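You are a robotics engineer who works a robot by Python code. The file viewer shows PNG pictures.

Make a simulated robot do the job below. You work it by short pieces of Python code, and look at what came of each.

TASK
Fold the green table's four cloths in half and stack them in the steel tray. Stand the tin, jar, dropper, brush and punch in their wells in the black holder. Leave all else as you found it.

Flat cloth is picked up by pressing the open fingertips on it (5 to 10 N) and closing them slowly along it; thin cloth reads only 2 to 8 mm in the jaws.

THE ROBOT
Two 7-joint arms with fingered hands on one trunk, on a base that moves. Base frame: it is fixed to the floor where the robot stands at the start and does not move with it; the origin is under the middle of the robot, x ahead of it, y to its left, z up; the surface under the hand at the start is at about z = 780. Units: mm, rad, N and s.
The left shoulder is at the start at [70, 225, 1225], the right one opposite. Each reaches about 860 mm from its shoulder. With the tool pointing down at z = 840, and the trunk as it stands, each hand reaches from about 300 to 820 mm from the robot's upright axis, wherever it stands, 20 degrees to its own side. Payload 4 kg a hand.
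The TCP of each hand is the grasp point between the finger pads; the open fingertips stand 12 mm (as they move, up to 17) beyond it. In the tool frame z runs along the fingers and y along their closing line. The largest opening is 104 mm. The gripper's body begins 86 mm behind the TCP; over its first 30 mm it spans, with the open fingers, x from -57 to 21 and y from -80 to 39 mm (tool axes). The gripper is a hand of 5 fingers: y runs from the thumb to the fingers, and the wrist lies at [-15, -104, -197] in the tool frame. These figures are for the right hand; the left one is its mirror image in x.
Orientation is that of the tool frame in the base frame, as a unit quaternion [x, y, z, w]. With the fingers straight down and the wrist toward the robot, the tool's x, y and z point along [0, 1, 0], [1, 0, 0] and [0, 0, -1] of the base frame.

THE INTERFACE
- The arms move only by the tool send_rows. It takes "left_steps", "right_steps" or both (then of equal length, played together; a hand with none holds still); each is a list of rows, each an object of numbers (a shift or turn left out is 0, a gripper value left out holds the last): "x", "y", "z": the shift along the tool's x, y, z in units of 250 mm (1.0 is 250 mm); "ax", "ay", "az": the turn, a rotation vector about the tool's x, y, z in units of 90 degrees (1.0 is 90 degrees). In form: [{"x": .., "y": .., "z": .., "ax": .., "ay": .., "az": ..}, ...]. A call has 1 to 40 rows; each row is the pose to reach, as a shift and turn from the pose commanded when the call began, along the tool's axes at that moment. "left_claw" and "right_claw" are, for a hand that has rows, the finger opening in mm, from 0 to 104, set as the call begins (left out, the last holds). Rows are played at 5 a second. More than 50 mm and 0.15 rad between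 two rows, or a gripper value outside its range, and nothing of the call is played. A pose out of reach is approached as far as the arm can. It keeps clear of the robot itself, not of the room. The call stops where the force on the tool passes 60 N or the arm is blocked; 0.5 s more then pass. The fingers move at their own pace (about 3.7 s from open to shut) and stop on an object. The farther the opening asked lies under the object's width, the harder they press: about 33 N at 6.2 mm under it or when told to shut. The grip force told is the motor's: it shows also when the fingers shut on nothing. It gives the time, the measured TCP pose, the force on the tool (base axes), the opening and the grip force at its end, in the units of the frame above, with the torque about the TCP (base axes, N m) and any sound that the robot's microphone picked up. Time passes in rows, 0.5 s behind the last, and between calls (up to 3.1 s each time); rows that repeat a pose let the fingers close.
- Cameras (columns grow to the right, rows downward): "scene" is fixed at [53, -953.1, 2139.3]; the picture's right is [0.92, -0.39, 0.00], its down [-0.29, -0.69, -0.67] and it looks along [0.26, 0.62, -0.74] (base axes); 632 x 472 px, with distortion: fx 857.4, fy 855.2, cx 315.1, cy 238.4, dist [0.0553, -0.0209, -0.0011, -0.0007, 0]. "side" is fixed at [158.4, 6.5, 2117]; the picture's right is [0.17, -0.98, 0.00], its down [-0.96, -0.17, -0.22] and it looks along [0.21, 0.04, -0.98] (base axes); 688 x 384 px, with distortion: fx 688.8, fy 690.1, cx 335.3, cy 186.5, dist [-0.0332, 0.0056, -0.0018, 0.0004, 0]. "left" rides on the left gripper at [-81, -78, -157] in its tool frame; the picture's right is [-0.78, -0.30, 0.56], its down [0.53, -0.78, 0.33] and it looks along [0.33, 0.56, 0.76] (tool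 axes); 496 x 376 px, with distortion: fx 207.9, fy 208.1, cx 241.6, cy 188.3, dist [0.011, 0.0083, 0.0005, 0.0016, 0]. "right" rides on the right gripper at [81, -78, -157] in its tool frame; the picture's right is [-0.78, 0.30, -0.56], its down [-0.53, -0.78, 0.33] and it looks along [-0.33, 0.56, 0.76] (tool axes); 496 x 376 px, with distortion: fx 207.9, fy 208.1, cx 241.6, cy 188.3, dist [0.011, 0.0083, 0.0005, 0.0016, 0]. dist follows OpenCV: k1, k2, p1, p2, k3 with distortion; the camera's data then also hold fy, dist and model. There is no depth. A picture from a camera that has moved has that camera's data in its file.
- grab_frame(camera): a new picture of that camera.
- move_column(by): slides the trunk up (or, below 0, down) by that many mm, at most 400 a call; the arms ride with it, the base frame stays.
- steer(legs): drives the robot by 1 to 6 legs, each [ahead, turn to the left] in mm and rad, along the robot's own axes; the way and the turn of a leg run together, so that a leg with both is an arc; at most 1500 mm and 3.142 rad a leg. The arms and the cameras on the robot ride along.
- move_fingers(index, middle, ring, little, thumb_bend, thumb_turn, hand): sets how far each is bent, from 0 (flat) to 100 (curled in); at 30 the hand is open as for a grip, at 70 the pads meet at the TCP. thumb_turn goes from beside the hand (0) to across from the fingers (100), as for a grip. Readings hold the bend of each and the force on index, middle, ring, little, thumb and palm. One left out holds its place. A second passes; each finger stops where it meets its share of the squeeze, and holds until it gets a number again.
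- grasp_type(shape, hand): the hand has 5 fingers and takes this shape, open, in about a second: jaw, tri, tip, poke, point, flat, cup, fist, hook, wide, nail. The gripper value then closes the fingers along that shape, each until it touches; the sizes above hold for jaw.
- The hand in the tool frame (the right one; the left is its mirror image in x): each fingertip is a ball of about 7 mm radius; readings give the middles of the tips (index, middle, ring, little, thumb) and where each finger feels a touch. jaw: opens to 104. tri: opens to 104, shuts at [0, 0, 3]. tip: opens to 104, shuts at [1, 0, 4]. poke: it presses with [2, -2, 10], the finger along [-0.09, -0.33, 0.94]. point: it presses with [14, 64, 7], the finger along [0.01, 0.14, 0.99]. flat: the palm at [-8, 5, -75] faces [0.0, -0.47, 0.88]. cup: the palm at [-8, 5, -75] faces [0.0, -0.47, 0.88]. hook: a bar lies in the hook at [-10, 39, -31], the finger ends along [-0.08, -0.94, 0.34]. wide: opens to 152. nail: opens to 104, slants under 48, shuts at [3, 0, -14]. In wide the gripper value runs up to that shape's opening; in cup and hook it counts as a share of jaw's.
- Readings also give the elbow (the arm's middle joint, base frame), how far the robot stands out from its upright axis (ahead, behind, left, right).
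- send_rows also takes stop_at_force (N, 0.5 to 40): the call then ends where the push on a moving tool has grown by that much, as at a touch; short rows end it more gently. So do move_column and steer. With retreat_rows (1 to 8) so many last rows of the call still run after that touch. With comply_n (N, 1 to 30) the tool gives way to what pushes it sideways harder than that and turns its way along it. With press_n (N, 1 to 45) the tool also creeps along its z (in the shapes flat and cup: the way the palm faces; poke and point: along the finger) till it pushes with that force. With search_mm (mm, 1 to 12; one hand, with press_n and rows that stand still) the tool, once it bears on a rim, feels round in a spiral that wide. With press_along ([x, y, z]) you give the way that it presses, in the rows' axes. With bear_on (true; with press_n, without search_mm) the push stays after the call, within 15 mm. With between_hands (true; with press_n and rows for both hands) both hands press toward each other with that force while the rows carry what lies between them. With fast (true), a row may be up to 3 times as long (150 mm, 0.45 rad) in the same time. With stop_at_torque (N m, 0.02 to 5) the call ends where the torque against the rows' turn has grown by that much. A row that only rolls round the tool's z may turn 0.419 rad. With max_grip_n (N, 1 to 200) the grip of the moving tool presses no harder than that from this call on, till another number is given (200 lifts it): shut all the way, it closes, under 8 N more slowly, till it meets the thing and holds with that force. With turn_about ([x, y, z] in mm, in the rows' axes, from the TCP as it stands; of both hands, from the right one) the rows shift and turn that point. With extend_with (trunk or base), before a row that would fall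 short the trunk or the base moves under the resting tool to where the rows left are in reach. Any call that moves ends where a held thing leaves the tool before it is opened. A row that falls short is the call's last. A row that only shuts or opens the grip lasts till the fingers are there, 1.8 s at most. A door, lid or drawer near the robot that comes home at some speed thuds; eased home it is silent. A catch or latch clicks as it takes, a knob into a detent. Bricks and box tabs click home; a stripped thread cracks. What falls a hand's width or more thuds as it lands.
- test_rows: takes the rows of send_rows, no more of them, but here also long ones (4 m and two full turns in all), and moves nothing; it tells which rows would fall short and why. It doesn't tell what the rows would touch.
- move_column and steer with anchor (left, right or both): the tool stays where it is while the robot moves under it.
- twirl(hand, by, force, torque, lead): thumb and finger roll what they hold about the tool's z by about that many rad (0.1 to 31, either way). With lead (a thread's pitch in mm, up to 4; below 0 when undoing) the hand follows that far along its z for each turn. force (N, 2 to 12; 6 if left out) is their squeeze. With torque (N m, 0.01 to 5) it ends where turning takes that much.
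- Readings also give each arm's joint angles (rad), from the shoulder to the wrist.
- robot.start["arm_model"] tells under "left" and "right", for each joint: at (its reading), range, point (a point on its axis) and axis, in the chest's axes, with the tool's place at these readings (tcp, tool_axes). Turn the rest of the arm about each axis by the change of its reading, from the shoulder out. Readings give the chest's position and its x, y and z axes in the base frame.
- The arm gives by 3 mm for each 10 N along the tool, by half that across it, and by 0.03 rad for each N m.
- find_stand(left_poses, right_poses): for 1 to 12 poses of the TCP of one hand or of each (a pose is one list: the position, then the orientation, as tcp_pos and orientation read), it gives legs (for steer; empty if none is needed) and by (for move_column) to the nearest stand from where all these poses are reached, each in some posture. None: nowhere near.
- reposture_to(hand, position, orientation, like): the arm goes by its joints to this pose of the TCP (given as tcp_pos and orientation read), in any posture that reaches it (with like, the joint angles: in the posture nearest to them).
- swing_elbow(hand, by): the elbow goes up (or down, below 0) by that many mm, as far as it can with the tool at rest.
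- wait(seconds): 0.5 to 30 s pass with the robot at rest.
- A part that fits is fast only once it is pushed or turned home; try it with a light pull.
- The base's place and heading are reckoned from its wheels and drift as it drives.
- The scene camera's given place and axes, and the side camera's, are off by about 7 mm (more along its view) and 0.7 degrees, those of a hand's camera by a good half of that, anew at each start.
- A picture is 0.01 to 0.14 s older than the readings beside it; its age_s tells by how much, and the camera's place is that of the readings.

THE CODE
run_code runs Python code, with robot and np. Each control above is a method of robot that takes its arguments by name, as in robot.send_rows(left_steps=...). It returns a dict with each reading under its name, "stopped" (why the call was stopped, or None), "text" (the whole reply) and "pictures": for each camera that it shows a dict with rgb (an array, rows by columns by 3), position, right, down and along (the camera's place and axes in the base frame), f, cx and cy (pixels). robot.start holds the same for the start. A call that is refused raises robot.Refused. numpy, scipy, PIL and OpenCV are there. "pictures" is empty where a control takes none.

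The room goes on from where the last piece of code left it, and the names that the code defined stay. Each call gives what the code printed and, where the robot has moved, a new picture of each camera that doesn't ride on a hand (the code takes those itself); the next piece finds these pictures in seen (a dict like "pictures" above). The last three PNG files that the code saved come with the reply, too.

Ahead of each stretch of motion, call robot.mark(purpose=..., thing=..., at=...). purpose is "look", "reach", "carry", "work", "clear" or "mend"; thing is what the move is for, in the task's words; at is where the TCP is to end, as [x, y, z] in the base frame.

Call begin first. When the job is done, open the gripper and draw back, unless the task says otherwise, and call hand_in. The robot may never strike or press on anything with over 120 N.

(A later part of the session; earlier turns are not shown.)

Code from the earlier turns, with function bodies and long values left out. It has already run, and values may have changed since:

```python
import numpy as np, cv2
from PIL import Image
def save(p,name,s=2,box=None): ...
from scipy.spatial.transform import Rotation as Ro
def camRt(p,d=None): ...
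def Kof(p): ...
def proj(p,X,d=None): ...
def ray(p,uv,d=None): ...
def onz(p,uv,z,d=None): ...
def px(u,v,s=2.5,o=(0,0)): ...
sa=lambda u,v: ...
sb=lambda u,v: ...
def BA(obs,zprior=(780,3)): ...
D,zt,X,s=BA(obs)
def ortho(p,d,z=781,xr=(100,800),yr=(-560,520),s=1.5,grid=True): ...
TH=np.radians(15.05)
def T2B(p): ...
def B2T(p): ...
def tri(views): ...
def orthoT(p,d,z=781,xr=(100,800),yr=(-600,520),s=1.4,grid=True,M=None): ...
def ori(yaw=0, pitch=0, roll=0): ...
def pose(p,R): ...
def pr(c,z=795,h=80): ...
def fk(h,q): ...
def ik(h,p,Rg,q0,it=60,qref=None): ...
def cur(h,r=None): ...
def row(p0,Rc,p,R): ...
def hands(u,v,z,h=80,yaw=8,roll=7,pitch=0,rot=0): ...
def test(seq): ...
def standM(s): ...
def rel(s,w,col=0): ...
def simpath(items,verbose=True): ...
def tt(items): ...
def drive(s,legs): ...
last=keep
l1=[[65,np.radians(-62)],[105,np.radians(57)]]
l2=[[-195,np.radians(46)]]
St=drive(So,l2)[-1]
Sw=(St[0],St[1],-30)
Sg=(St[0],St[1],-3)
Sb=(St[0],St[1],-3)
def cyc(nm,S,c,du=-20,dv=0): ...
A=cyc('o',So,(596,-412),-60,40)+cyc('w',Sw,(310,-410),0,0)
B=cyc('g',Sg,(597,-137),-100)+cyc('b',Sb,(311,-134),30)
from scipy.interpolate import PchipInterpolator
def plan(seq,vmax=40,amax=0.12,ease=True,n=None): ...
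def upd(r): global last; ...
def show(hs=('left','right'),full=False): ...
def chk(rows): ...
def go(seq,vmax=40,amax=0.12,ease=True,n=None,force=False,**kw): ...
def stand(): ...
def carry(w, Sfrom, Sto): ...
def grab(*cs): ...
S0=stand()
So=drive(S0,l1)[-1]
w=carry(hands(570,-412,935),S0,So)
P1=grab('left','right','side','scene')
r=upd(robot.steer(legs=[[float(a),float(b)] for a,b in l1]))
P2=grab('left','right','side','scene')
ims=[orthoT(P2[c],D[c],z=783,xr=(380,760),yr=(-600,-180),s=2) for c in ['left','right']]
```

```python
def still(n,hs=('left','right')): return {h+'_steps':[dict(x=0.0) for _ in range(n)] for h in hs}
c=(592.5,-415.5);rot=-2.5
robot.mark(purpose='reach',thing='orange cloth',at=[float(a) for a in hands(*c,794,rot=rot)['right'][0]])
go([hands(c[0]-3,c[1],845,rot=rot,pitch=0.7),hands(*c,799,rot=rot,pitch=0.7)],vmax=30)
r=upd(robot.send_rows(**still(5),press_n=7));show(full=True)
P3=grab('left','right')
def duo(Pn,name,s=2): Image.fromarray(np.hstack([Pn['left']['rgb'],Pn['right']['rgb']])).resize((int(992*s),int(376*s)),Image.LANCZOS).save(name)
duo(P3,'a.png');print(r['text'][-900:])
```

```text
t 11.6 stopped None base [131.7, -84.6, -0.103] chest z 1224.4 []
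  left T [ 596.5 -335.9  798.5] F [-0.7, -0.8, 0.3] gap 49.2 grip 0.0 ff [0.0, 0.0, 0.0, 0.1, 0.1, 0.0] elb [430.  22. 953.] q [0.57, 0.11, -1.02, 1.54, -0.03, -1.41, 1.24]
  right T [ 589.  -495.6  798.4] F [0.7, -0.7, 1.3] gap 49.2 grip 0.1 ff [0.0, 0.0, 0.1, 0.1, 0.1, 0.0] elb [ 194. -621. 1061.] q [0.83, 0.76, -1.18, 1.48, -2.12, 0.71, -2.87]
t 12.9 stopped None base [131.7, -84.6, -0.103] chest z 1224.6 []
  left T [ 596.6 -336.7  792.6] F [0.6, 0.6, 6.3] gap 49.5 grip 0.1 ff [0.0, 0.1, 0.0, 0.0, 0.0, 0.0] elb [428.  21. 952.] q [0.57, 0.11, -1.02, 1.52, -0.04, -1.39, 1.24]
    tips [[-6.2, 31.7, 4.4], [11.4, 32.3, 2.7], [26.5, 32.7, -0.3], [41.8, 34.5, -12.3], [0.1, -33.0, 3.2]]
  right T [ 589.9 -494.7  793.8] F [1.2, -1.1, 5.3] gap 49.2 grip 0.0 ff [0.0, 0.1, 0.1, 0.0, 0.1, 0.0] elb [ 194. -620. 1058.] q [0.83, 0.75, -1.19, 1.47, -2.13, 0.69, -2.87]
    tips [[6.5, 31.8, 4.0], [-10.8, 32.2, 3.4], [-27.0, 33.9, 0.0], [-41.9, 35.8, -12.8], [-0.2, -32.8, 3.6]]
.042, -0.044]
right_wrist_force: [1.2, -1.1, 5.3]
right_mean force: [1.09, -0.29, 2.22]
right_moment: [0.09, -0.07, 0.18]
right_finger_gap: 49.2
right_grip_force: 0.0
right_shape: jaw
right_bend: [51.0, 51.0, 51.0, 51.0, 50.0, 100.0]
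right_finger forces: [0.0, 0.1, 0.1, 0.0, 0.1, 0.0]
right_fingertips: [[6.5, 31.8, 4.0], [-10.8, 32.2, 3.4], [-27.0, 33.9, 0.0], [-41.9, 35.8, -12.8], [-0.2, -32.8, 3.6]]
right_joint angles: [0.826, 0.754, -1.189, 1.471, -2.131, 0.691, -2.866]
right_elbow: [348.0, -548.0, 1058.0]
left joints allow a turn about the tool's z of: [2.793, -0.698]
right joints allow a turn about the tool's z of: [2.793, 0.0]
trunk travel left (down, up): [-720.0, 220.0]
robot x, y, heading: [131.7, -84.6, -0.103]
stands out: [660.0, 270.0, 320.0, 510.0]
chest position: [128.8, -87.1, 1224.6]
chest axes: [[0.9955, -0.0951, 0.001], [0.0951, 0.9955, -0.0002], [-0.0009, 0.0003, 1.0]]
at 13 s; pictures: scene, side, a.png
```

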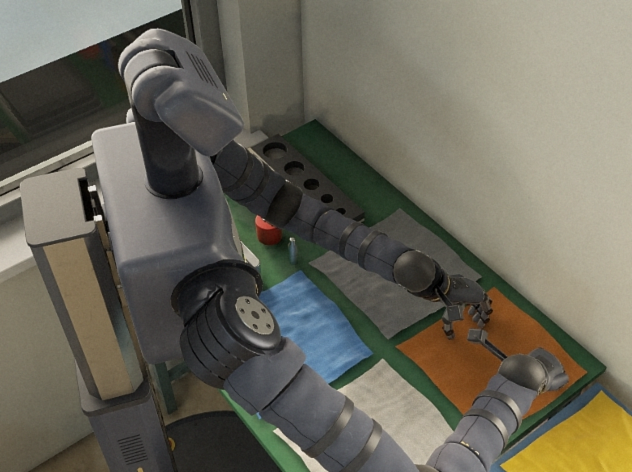

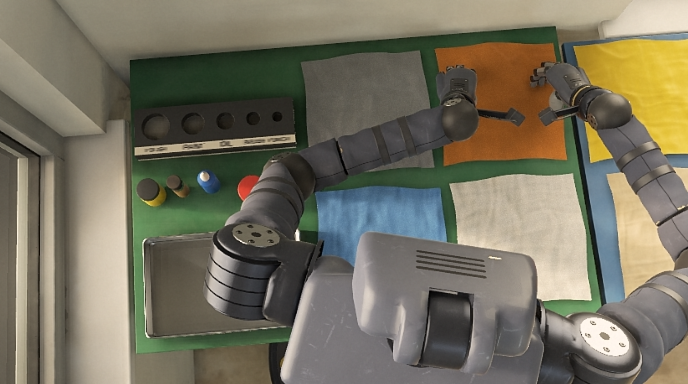

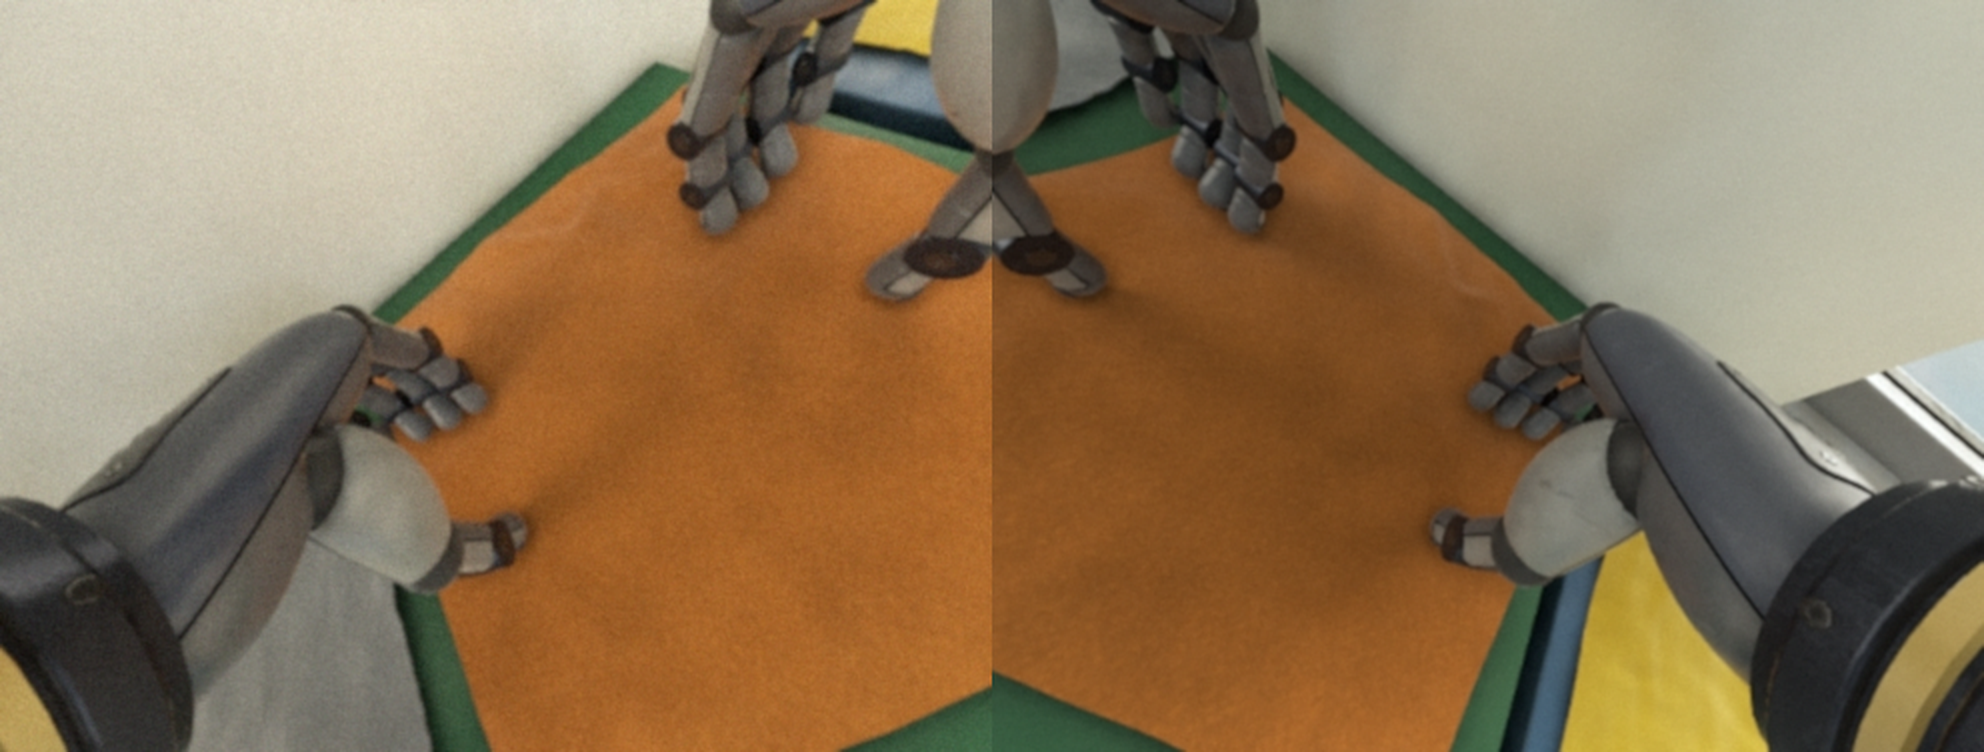

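```python
robot.mark(purpose='work',thing='orange cloth',at=[float(a) for a in last['right_tcp_pos']])
r=upd(robot.send_rows(**still(10),press_n=8,left_claw=0,right_claw=0));show(full=True)
P4=grab('left','right');duo(P4,'a.png')
ims=[orthoT(P4[c],D[c],z=783,xr=(380,760),yr=(-600,-180),s=2) for c in ['left','right']]
Image.fromarray(np.hstack(ims)).save('c.png')
```

```text
t 15.7 stopped stopped in row 1 (left hand): the held thing left the tool; the commanded pose is now the measured one base [131.8, -84.6, -0.103] chest z 1224.2 []
  left T [ 597.9 -337.7  791.6] F [2.4, -0.2, 2.2] gap 6.3 grip 33.0 ff [0.1, 0.0, 0.0, 0.0, 0.1, 0.0] elb [428.  22. 952.] q [0.57, 0.11, -1.02, 1.52, -0.04, -1.38, 1.24]
    tips [[-5.4, -7.5, -0.6], [10.7, 17.5, 0.9], [28.0, 8.4, -0.2], [43.4, 9.2, -12.4], [3.8, 8.4, -6.4]]
  right T [ 591.5 -495.2  793.3] F [0.4, -0.9, 0.3] gap 8.6 grip 32.7 ff [0.0, 0.0, 0.0, 0.0, 0.1, 0.0] elb [ 195. -619. 1058.] q [0.83, 0.75, -1.19, 1.47, -2.13, 0.69, -2.86]
    tips [[5.2, -7.5, 0.4], [-10.2, 20.2, 0.0], [-27.4, 10.9, 0.7], [-42.9, 12.9, -12.3], [-3.2, 12.2, -7.8]]
at 16 s; pictures: scene, side, a.png, c.png
```

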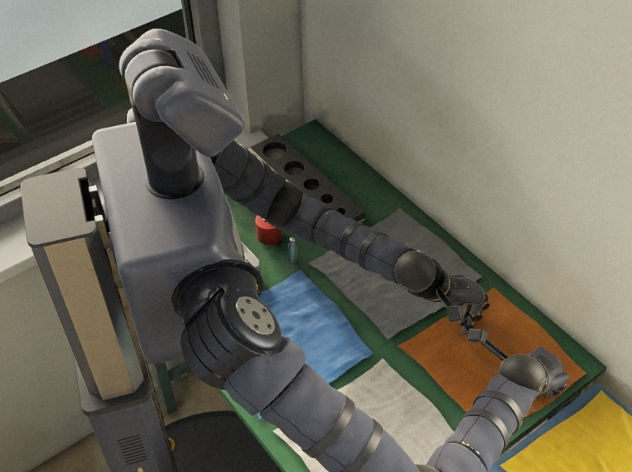

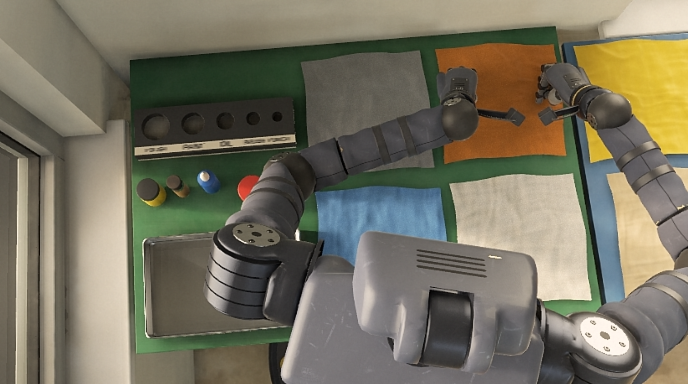

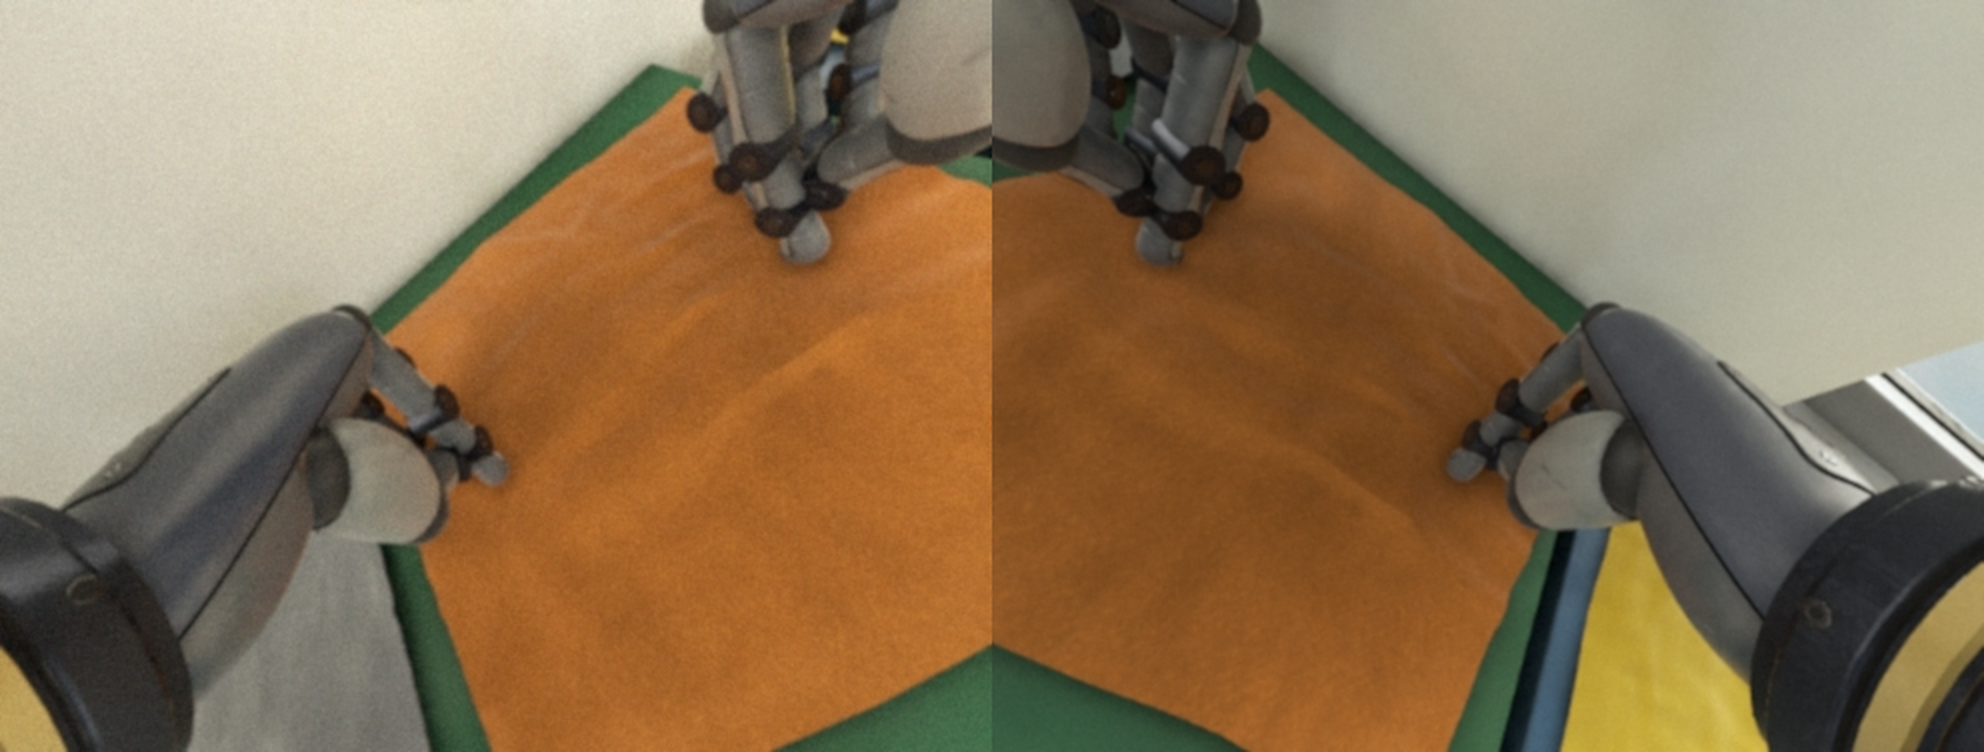

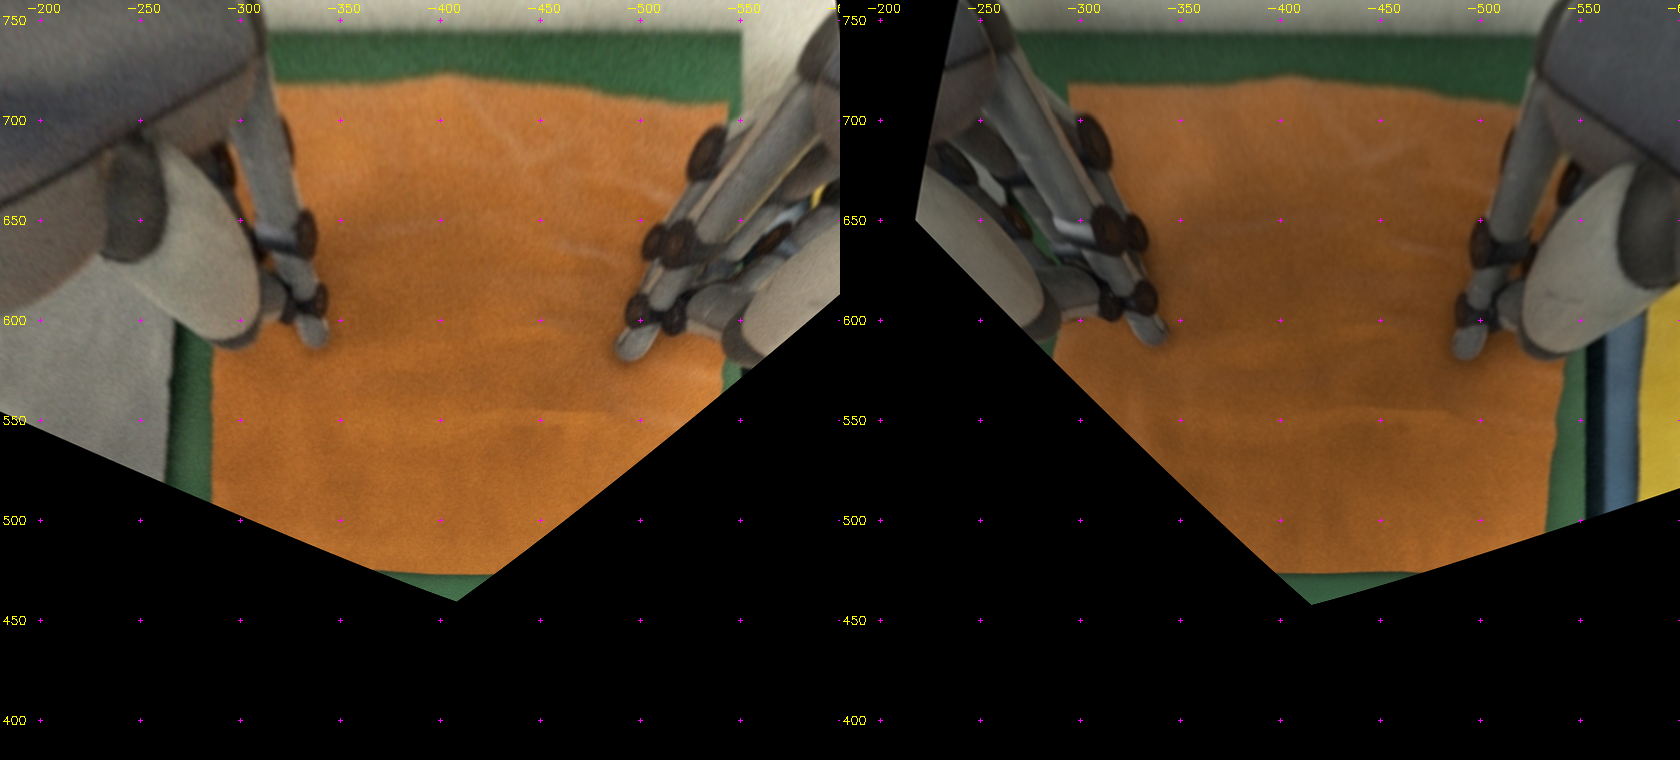

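```python
robot.mark(purpose='mend',thing='orange cloth',at=[float(a) for a in hands(*c,794,rot=rot)['right'][0]])
c=(594,-415.5)
w=hands(*c,801,rot=rot,pitch=0.7)
rows=plan([w],n=2)
r=upd(robot.send_rows(**rows,left_claw=80,right_claw=80));show(full=True)
r=upd(robot.send_rows(**still(9),press_n=9));show(full=True)
Pa=grab('left','right');duo(Pa,'a.png')
r=upd(robot.send_rows(**still(3),press_n=9,left_claw=50,right_claw=50));show(full=True)
P4=grab('left','right');duo(P4,'b.png')
ims=[orthoT(P4[c_],D[c_],z=783,xr=(380,760),yr=(-600,-180),s=2) for c_ in ['left','right']]
Image.fromarray(np.hstack(ims)).save('c.png')
```

```text
t 16.8 stopped None base [131.7, -84.6, -0.103] chest z 1224.4 []
  left T [ 597.1 -335.1  800.1] F [-0.7, -0.8, 0.0] gap 77.5 grip 0.0 ff [0.0, 0.1, 0.0, 0.0, 0.0, 0.1] elb [430.  24. 952.] q [0.57, 0.12, -1.01, 1.55, -0.02, -1.4, 1.23]
    tips [[-6.0, 45.5, 4.5], [11.2, 47.4, 3.8], [26.5, 47.7, -0.2], [43.3, 47.9, -13.3], [0.5, -46.1, 3.5]]
  right T [ 590.4 -494.9  800.7] F [-0.3, -0.9, 0.3] gap 78.2 grip 0.0 ff [0.1, 0.0, 0.1, 0.1, 0.1, 0.0] elb [ 195. -621. 1062.] q [0.84, 0.76, -1.19, 1.48, -2.12, 0.72, -2.86]
    tips [[6.0, 47.3, 4.7], [-11.0, 46.6, 4.5], [-28.5, 45.6, 0.9], [-42.1, 46.6, -13.3], [-0.4, -47.0, 3.0]]
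t 19.1 stopped None base [131.7, -84.6, -0.103] chest z 1224.4 []
  left T [ 596.5 -336.9  792.7] F [0.6, 1.2, 9.1] gap 82.5 grip 8.1 ff [0.0, 0.8, 0.0, 0.1, 0.1, 0.0] elb [426.  22. 951.] q [0.56, 0.11, -1.01, 1.52, -0.04, -1.37, 1.24]
    tips [[-6.1, 46.4, 4.1], [11.2, 47.4, 3.8], [26.5, 47.7, -0.2], [42.3, 47.6, -14.7], [0.1, -46.7, 4.2]]
  right T [ 591.3 -493.4  793.5] F [-0.6, -1.9, 8.5] gap 78.9 grip 0.1 ff [0.0, 0.0, 0.1, 0.1, 0.0, 0.0] elb [ 195. -618. 1057.] q [0.82, 0.75, -1.19, 1.47, -2.15, 0.68, -2.85]
    tips [[6.0, 46.9, 3.3], [-10.3, 46.2, 4.3], [-28.1, 48.2, -0.3], [-42.9, 49.5, -15.2], [-0.2, -47.8, 3.0]]
t 20.8 stopped stopped in row 1 (right hand): the held thing left the tool; the commanded pose is now the measured one base [131.7, -84.6, -0.103] chest z 1224.2 []
  left T [ 600.1 -338.2  792.3] F [1.1, -0.1, 3.6] gap 18.2 grip 3.9 ff [0.1, 0.0, 0.1, 0.1, 0.0, 0.0] elb [427.  21. 951.] q [0.56, 0.11, -1.01, 1.52, -0.05, -1.37, 1.24]
    tips [[-6.1, 12.5, 2.6], [11.1, 15.0, 2.9], [27.5, 28.3, 0.5], [43.0, 12.5, -11.7], [0.2, -13.8, 2.5]]
  right T [ 594.4 -491.8  793.8] F [0.3, 0.7, 2.1] gap 50.5 grip 0.1 ff [0.1, 0.0, 0.1, 0.0, 0.0, 0.1] elb [ 196. -617. 1057.] q [0.83, 0.74, -1.19, 1.47, -2.15, 0.69, -2.86]
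    tips [[6.8, 33.0, 3.0], [-11.8, 30.4, 3.9], [-28.6, 32.6, 0.9], [-42.8, 35.2, -11.7], [0.0, -35.0, 3.0]]
at 21 s; pictures: scene, side, a.png, b.png, c.png
```

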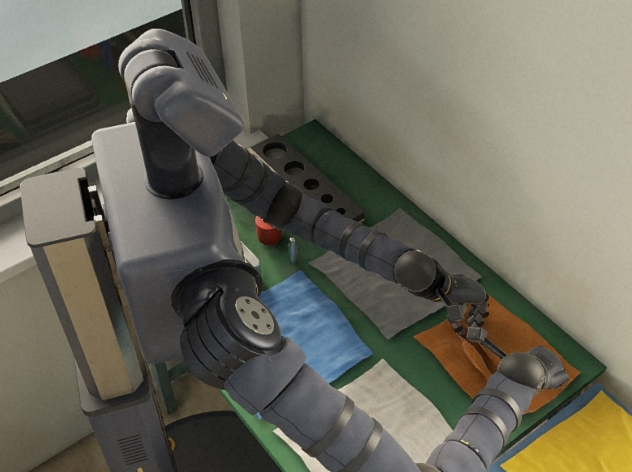

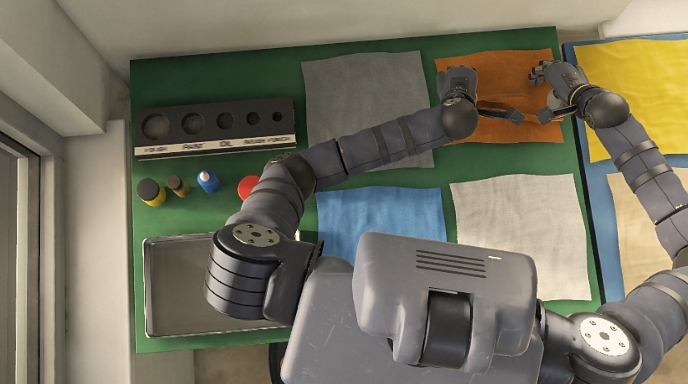

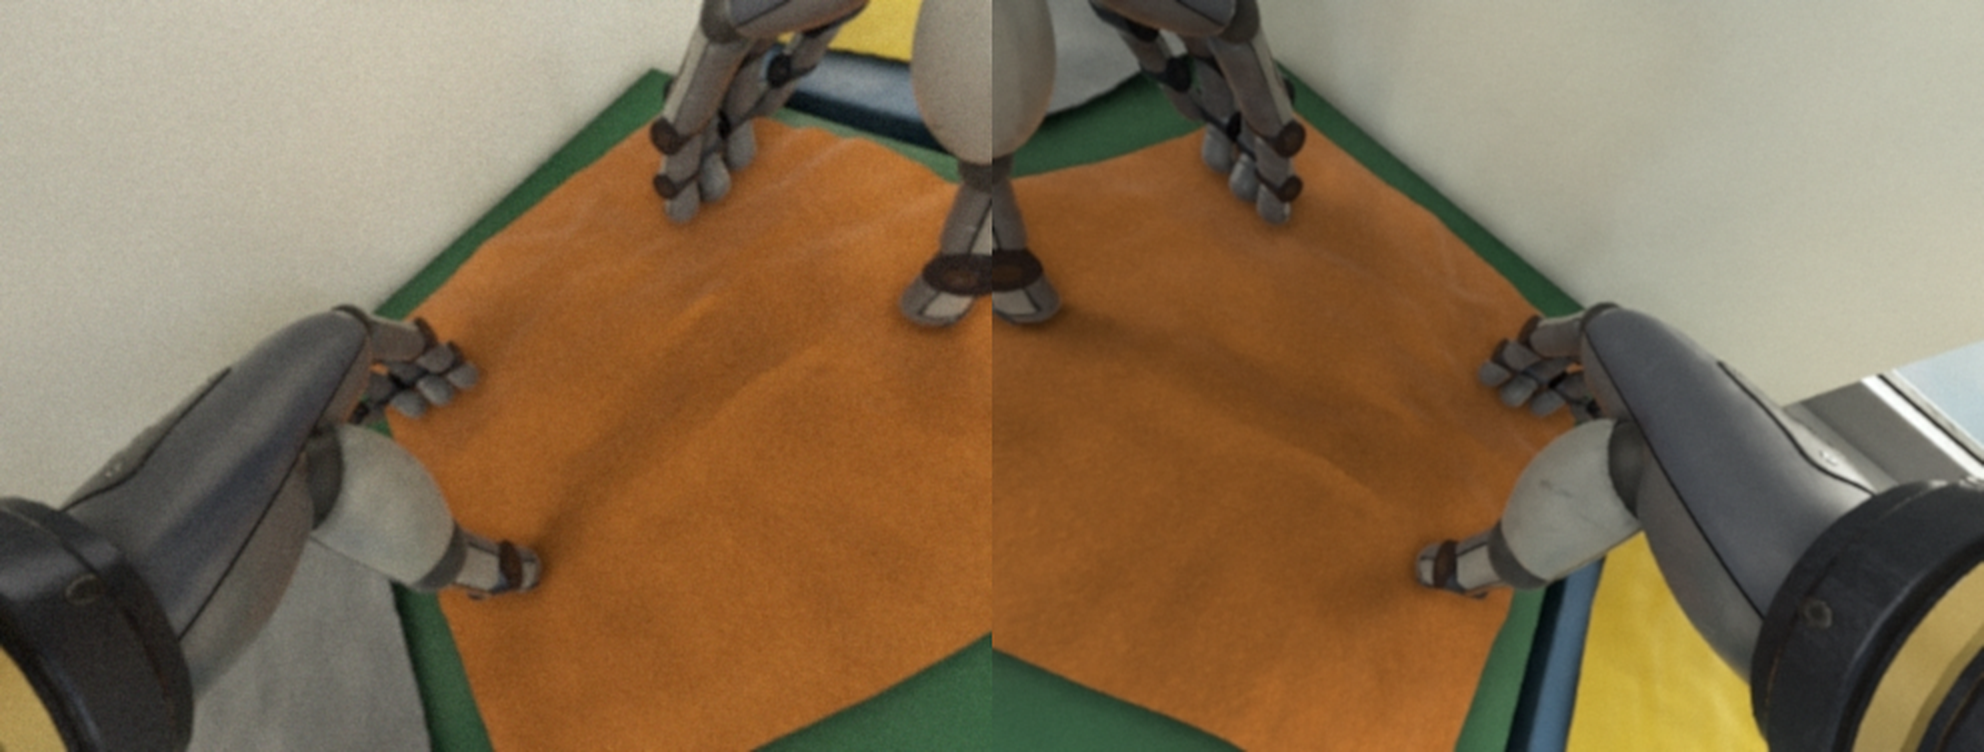

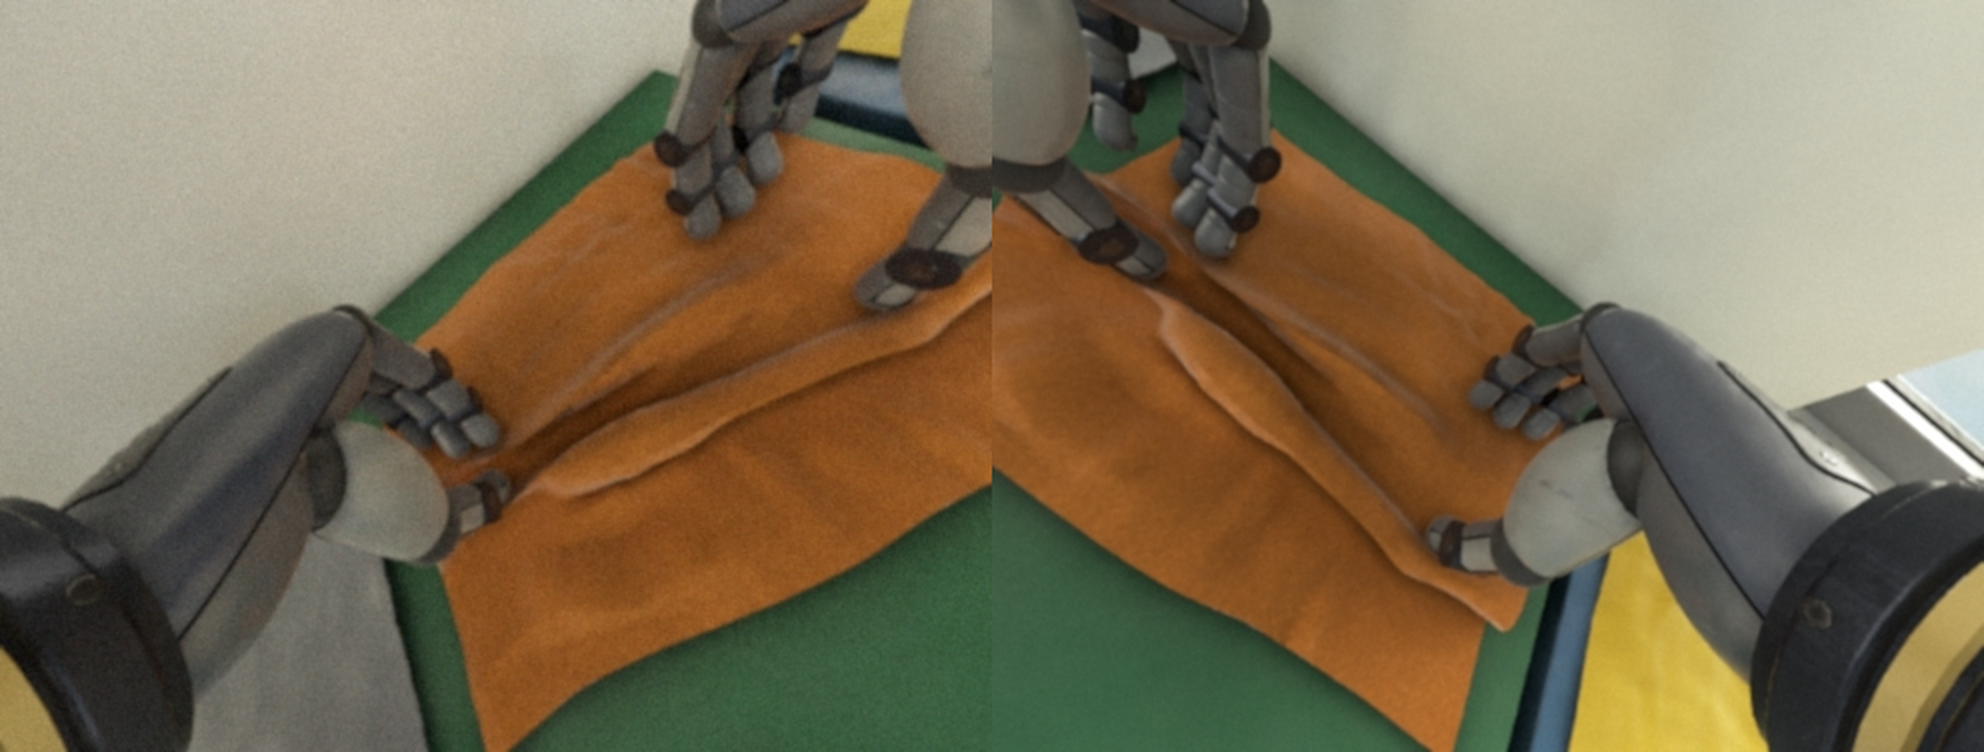

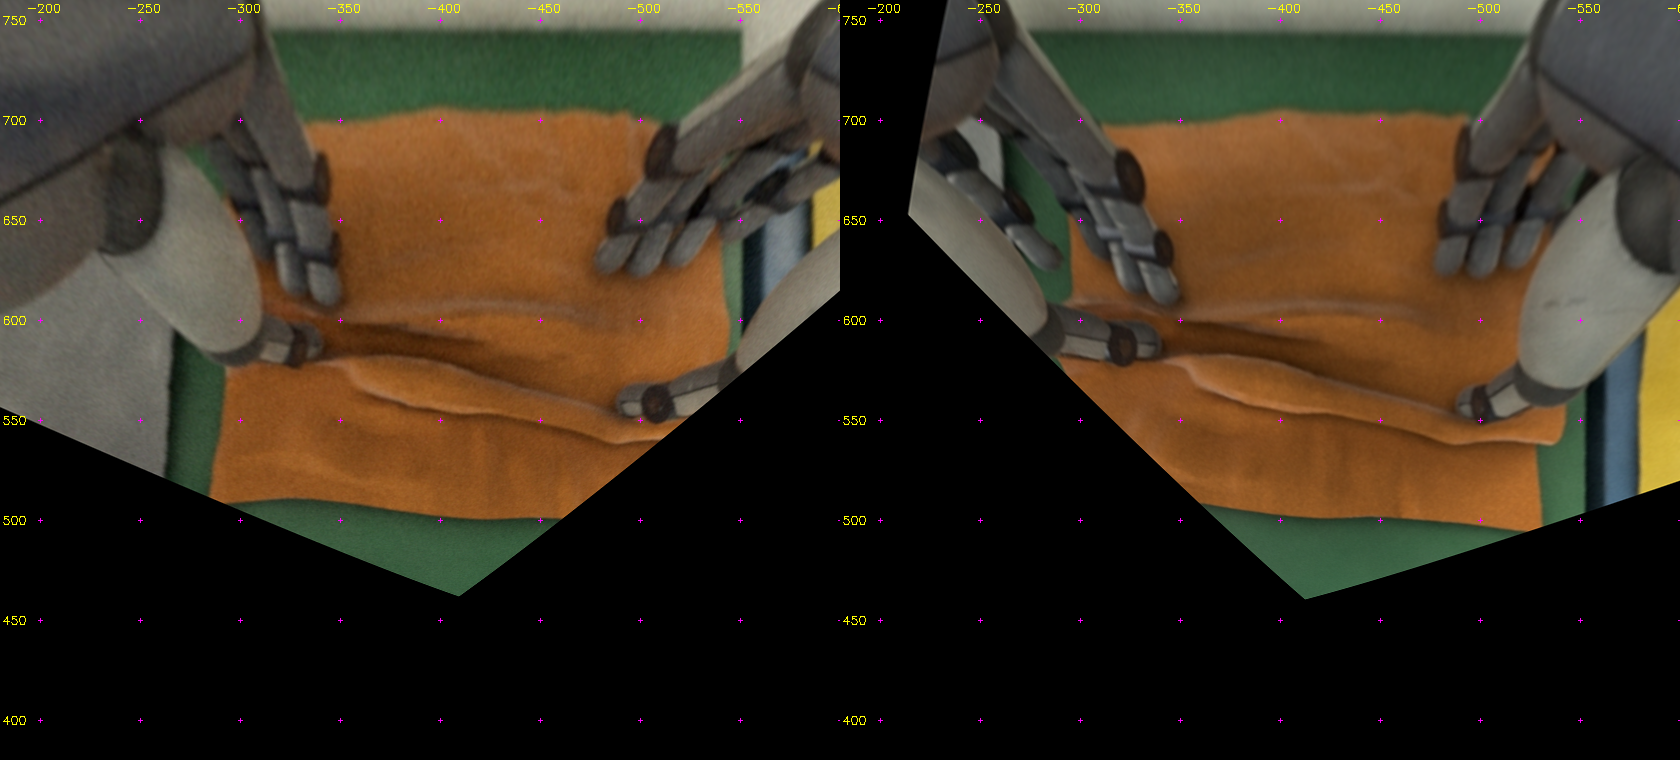

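```python
r=robot.grab_frame(camera='left');print(r['text'])
P5=grab('left','right','scene','side')
def crop(p,box,s): 
    im=p['rgb'][box[1]:box[3],box[0]:box[2]];return np.array(Image.fromarray(im).resize((im.shape[1]*s,im.shape[0]*s),Image.BICUBIC))
def bright(im,g=0.7): return (255*(im/255.)**g).astype(np.uint8)
Image.fromarray(bright(np.hstack([crop(P5['right'],(0,60,150,210),6),crop(P5['left'],(346,60,496,210),6)]))).save('a.png')
Image.fromarray(bright(np.hstack([crop(P5['left'],(170,170,320,320),6),crop(P5['right'],(170,170,320,320),6)]))).save('b.png')
Image.fromarray(bright(np.hstack([crop(P5['scene'],(400,270,590,420),5),crop(P5['side'],(410,20,600,170),5)]))).save('c.png')
```

```text
taken
at 21 s; pictures: a.png, b.png, c.png
```

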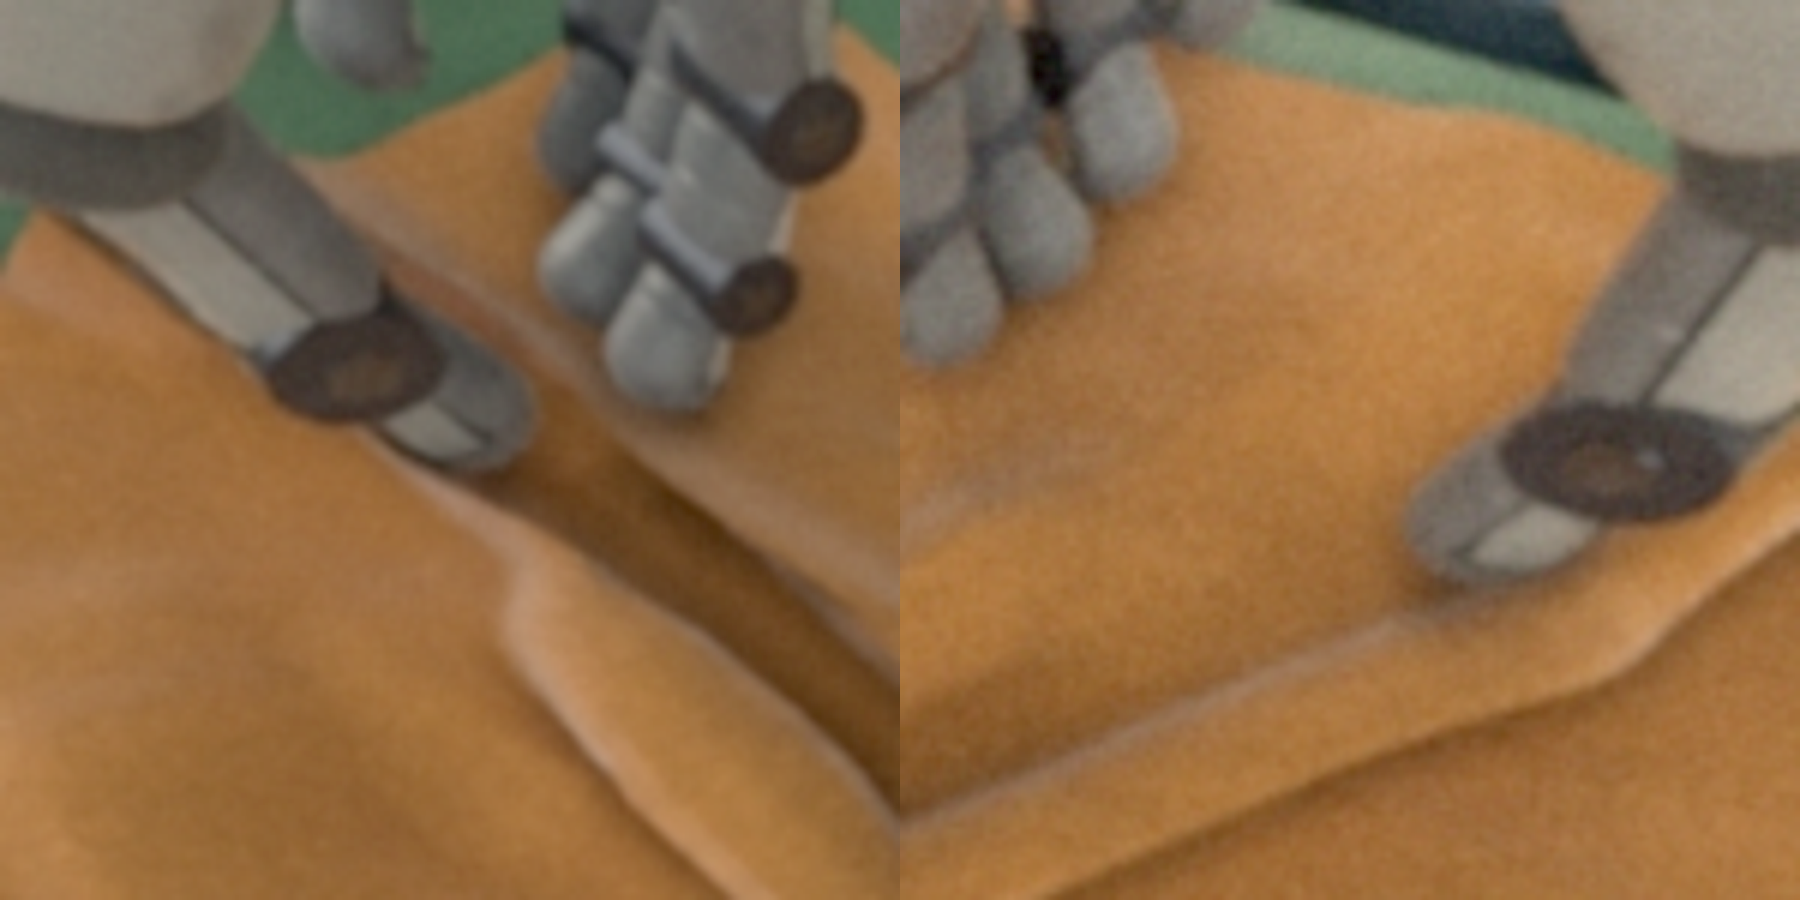

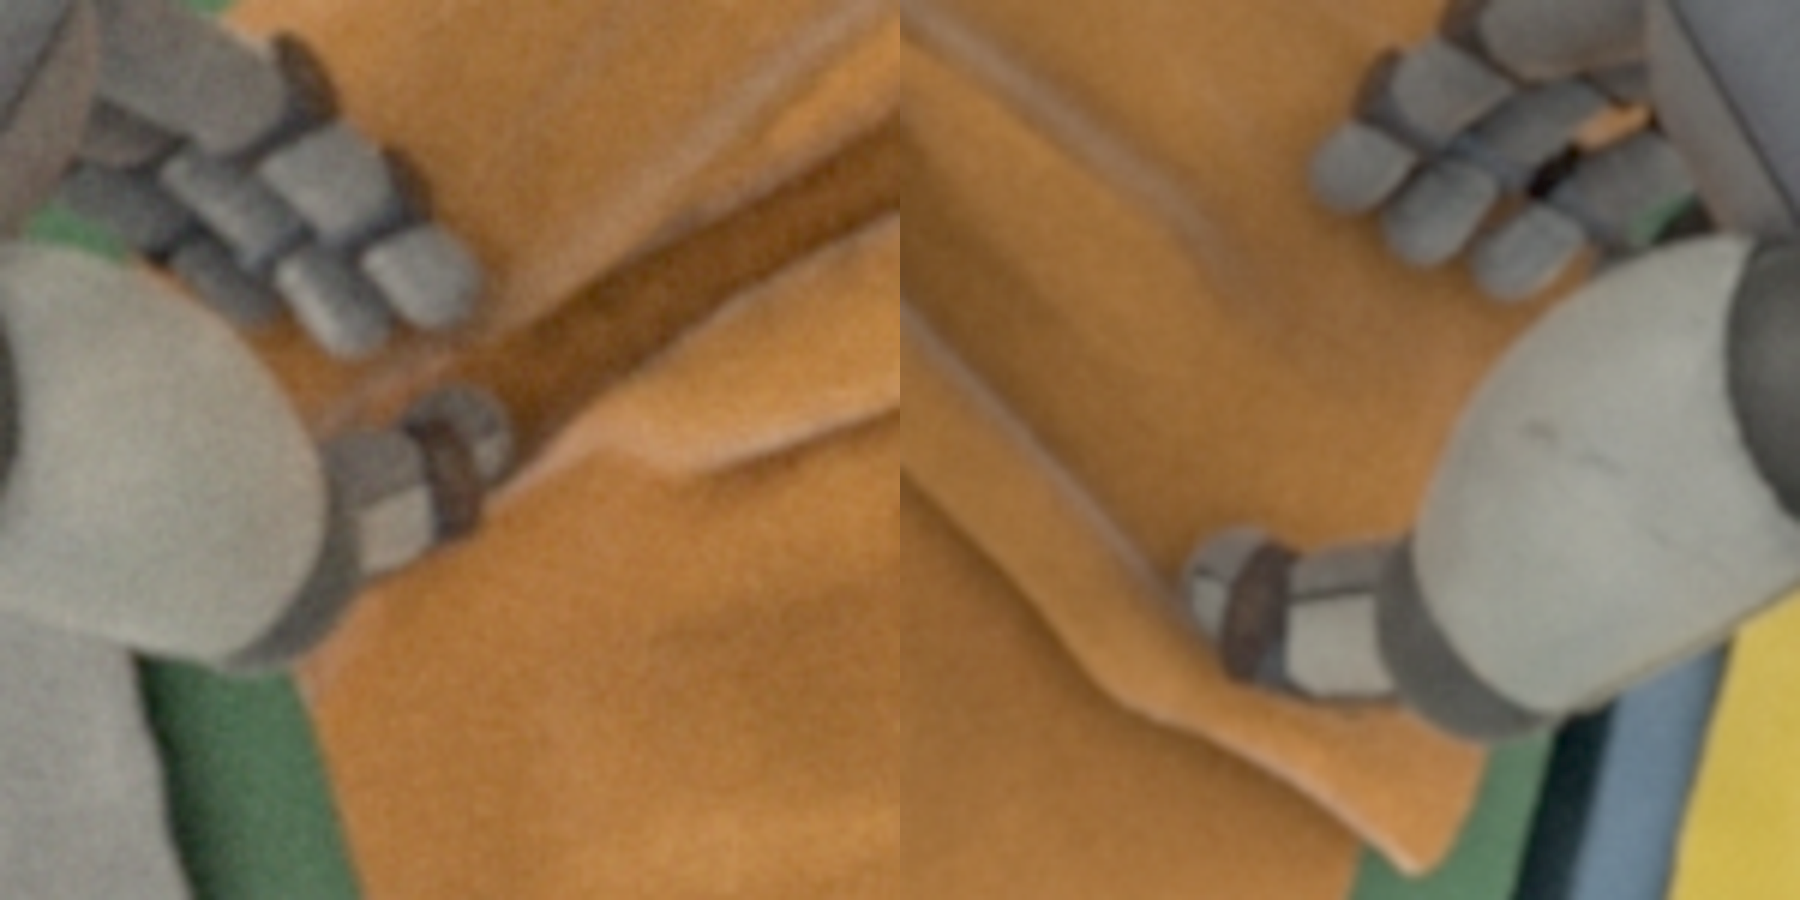

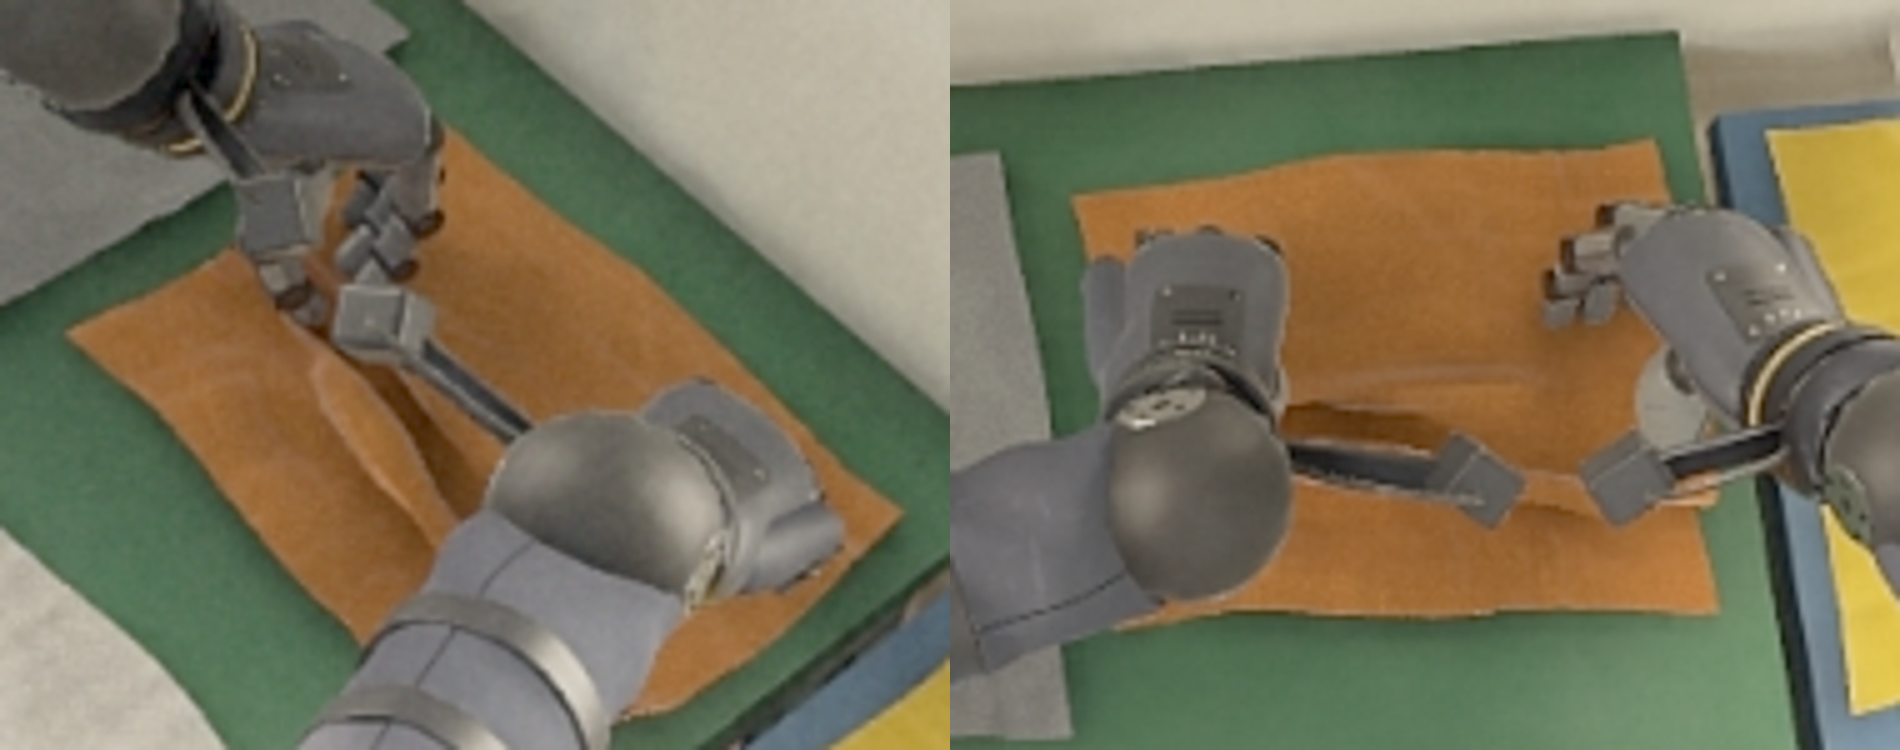

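```python
def two(l,r,yaw=8,roll=7,pitch=0.7,rot=0):
    return dict(left=(T2B(l),ori(rot-yaw,pitch,-roll)),right=(T2B(r),ori(rot+yaw,pitch,roll)))
def orth2(Pn,name,xr,yr,z=783,s=2,cs=('left','right')):
    Image.fromarray(np.hstack([orthoT(Pn[k],D[k],z=z,xr=xr,yr=yr,s=s) for k in cs])).save(name)
robot.mark(purpose='mend',thing='orange cloth',at=[float(a) for a in T2B([556,-493,795])])
go([two([600,-338,812],[592,-492,814],rot=rot),two([594,-338,824],[570,-493,826],rot=rot)],vmax=12,left_claw=42,right_claw=53)
P6=grab('left','right');duo(P6,'a.png');orth2(P6,'b.png',(400,760),(-600,-200))
```

```text
t 22.8 stopped None base [131.7, -84.6, -0.103] chest z 1224.4 []
  left T [ 593.9 -338.2  823.3] F [-0.9, -0.4, -0.6] gap 40.6 grip 0.2 ff [0.0, 0.0, 0.0, 0.0, 0.0, 0.0] elb [432.  17. 955.] q [0.58, 0.1, -0.99, 1.59, -0.02, -1.47, 1.2]
  right T [ 569.6 -494.5  824.1] F [1.7, 0.3, 0.4] gap 53.5 grip 0.0 ff [0.0, 0.1, 0.1, 0.1, 0.0, 0.1] elb [ 176. -635. 1073.] q [0.84, 0.84, -1.18, 1.62, -2.14, 0.76, -2.79]
at 23 s; pictures: scene, side, a.png, b.png
```

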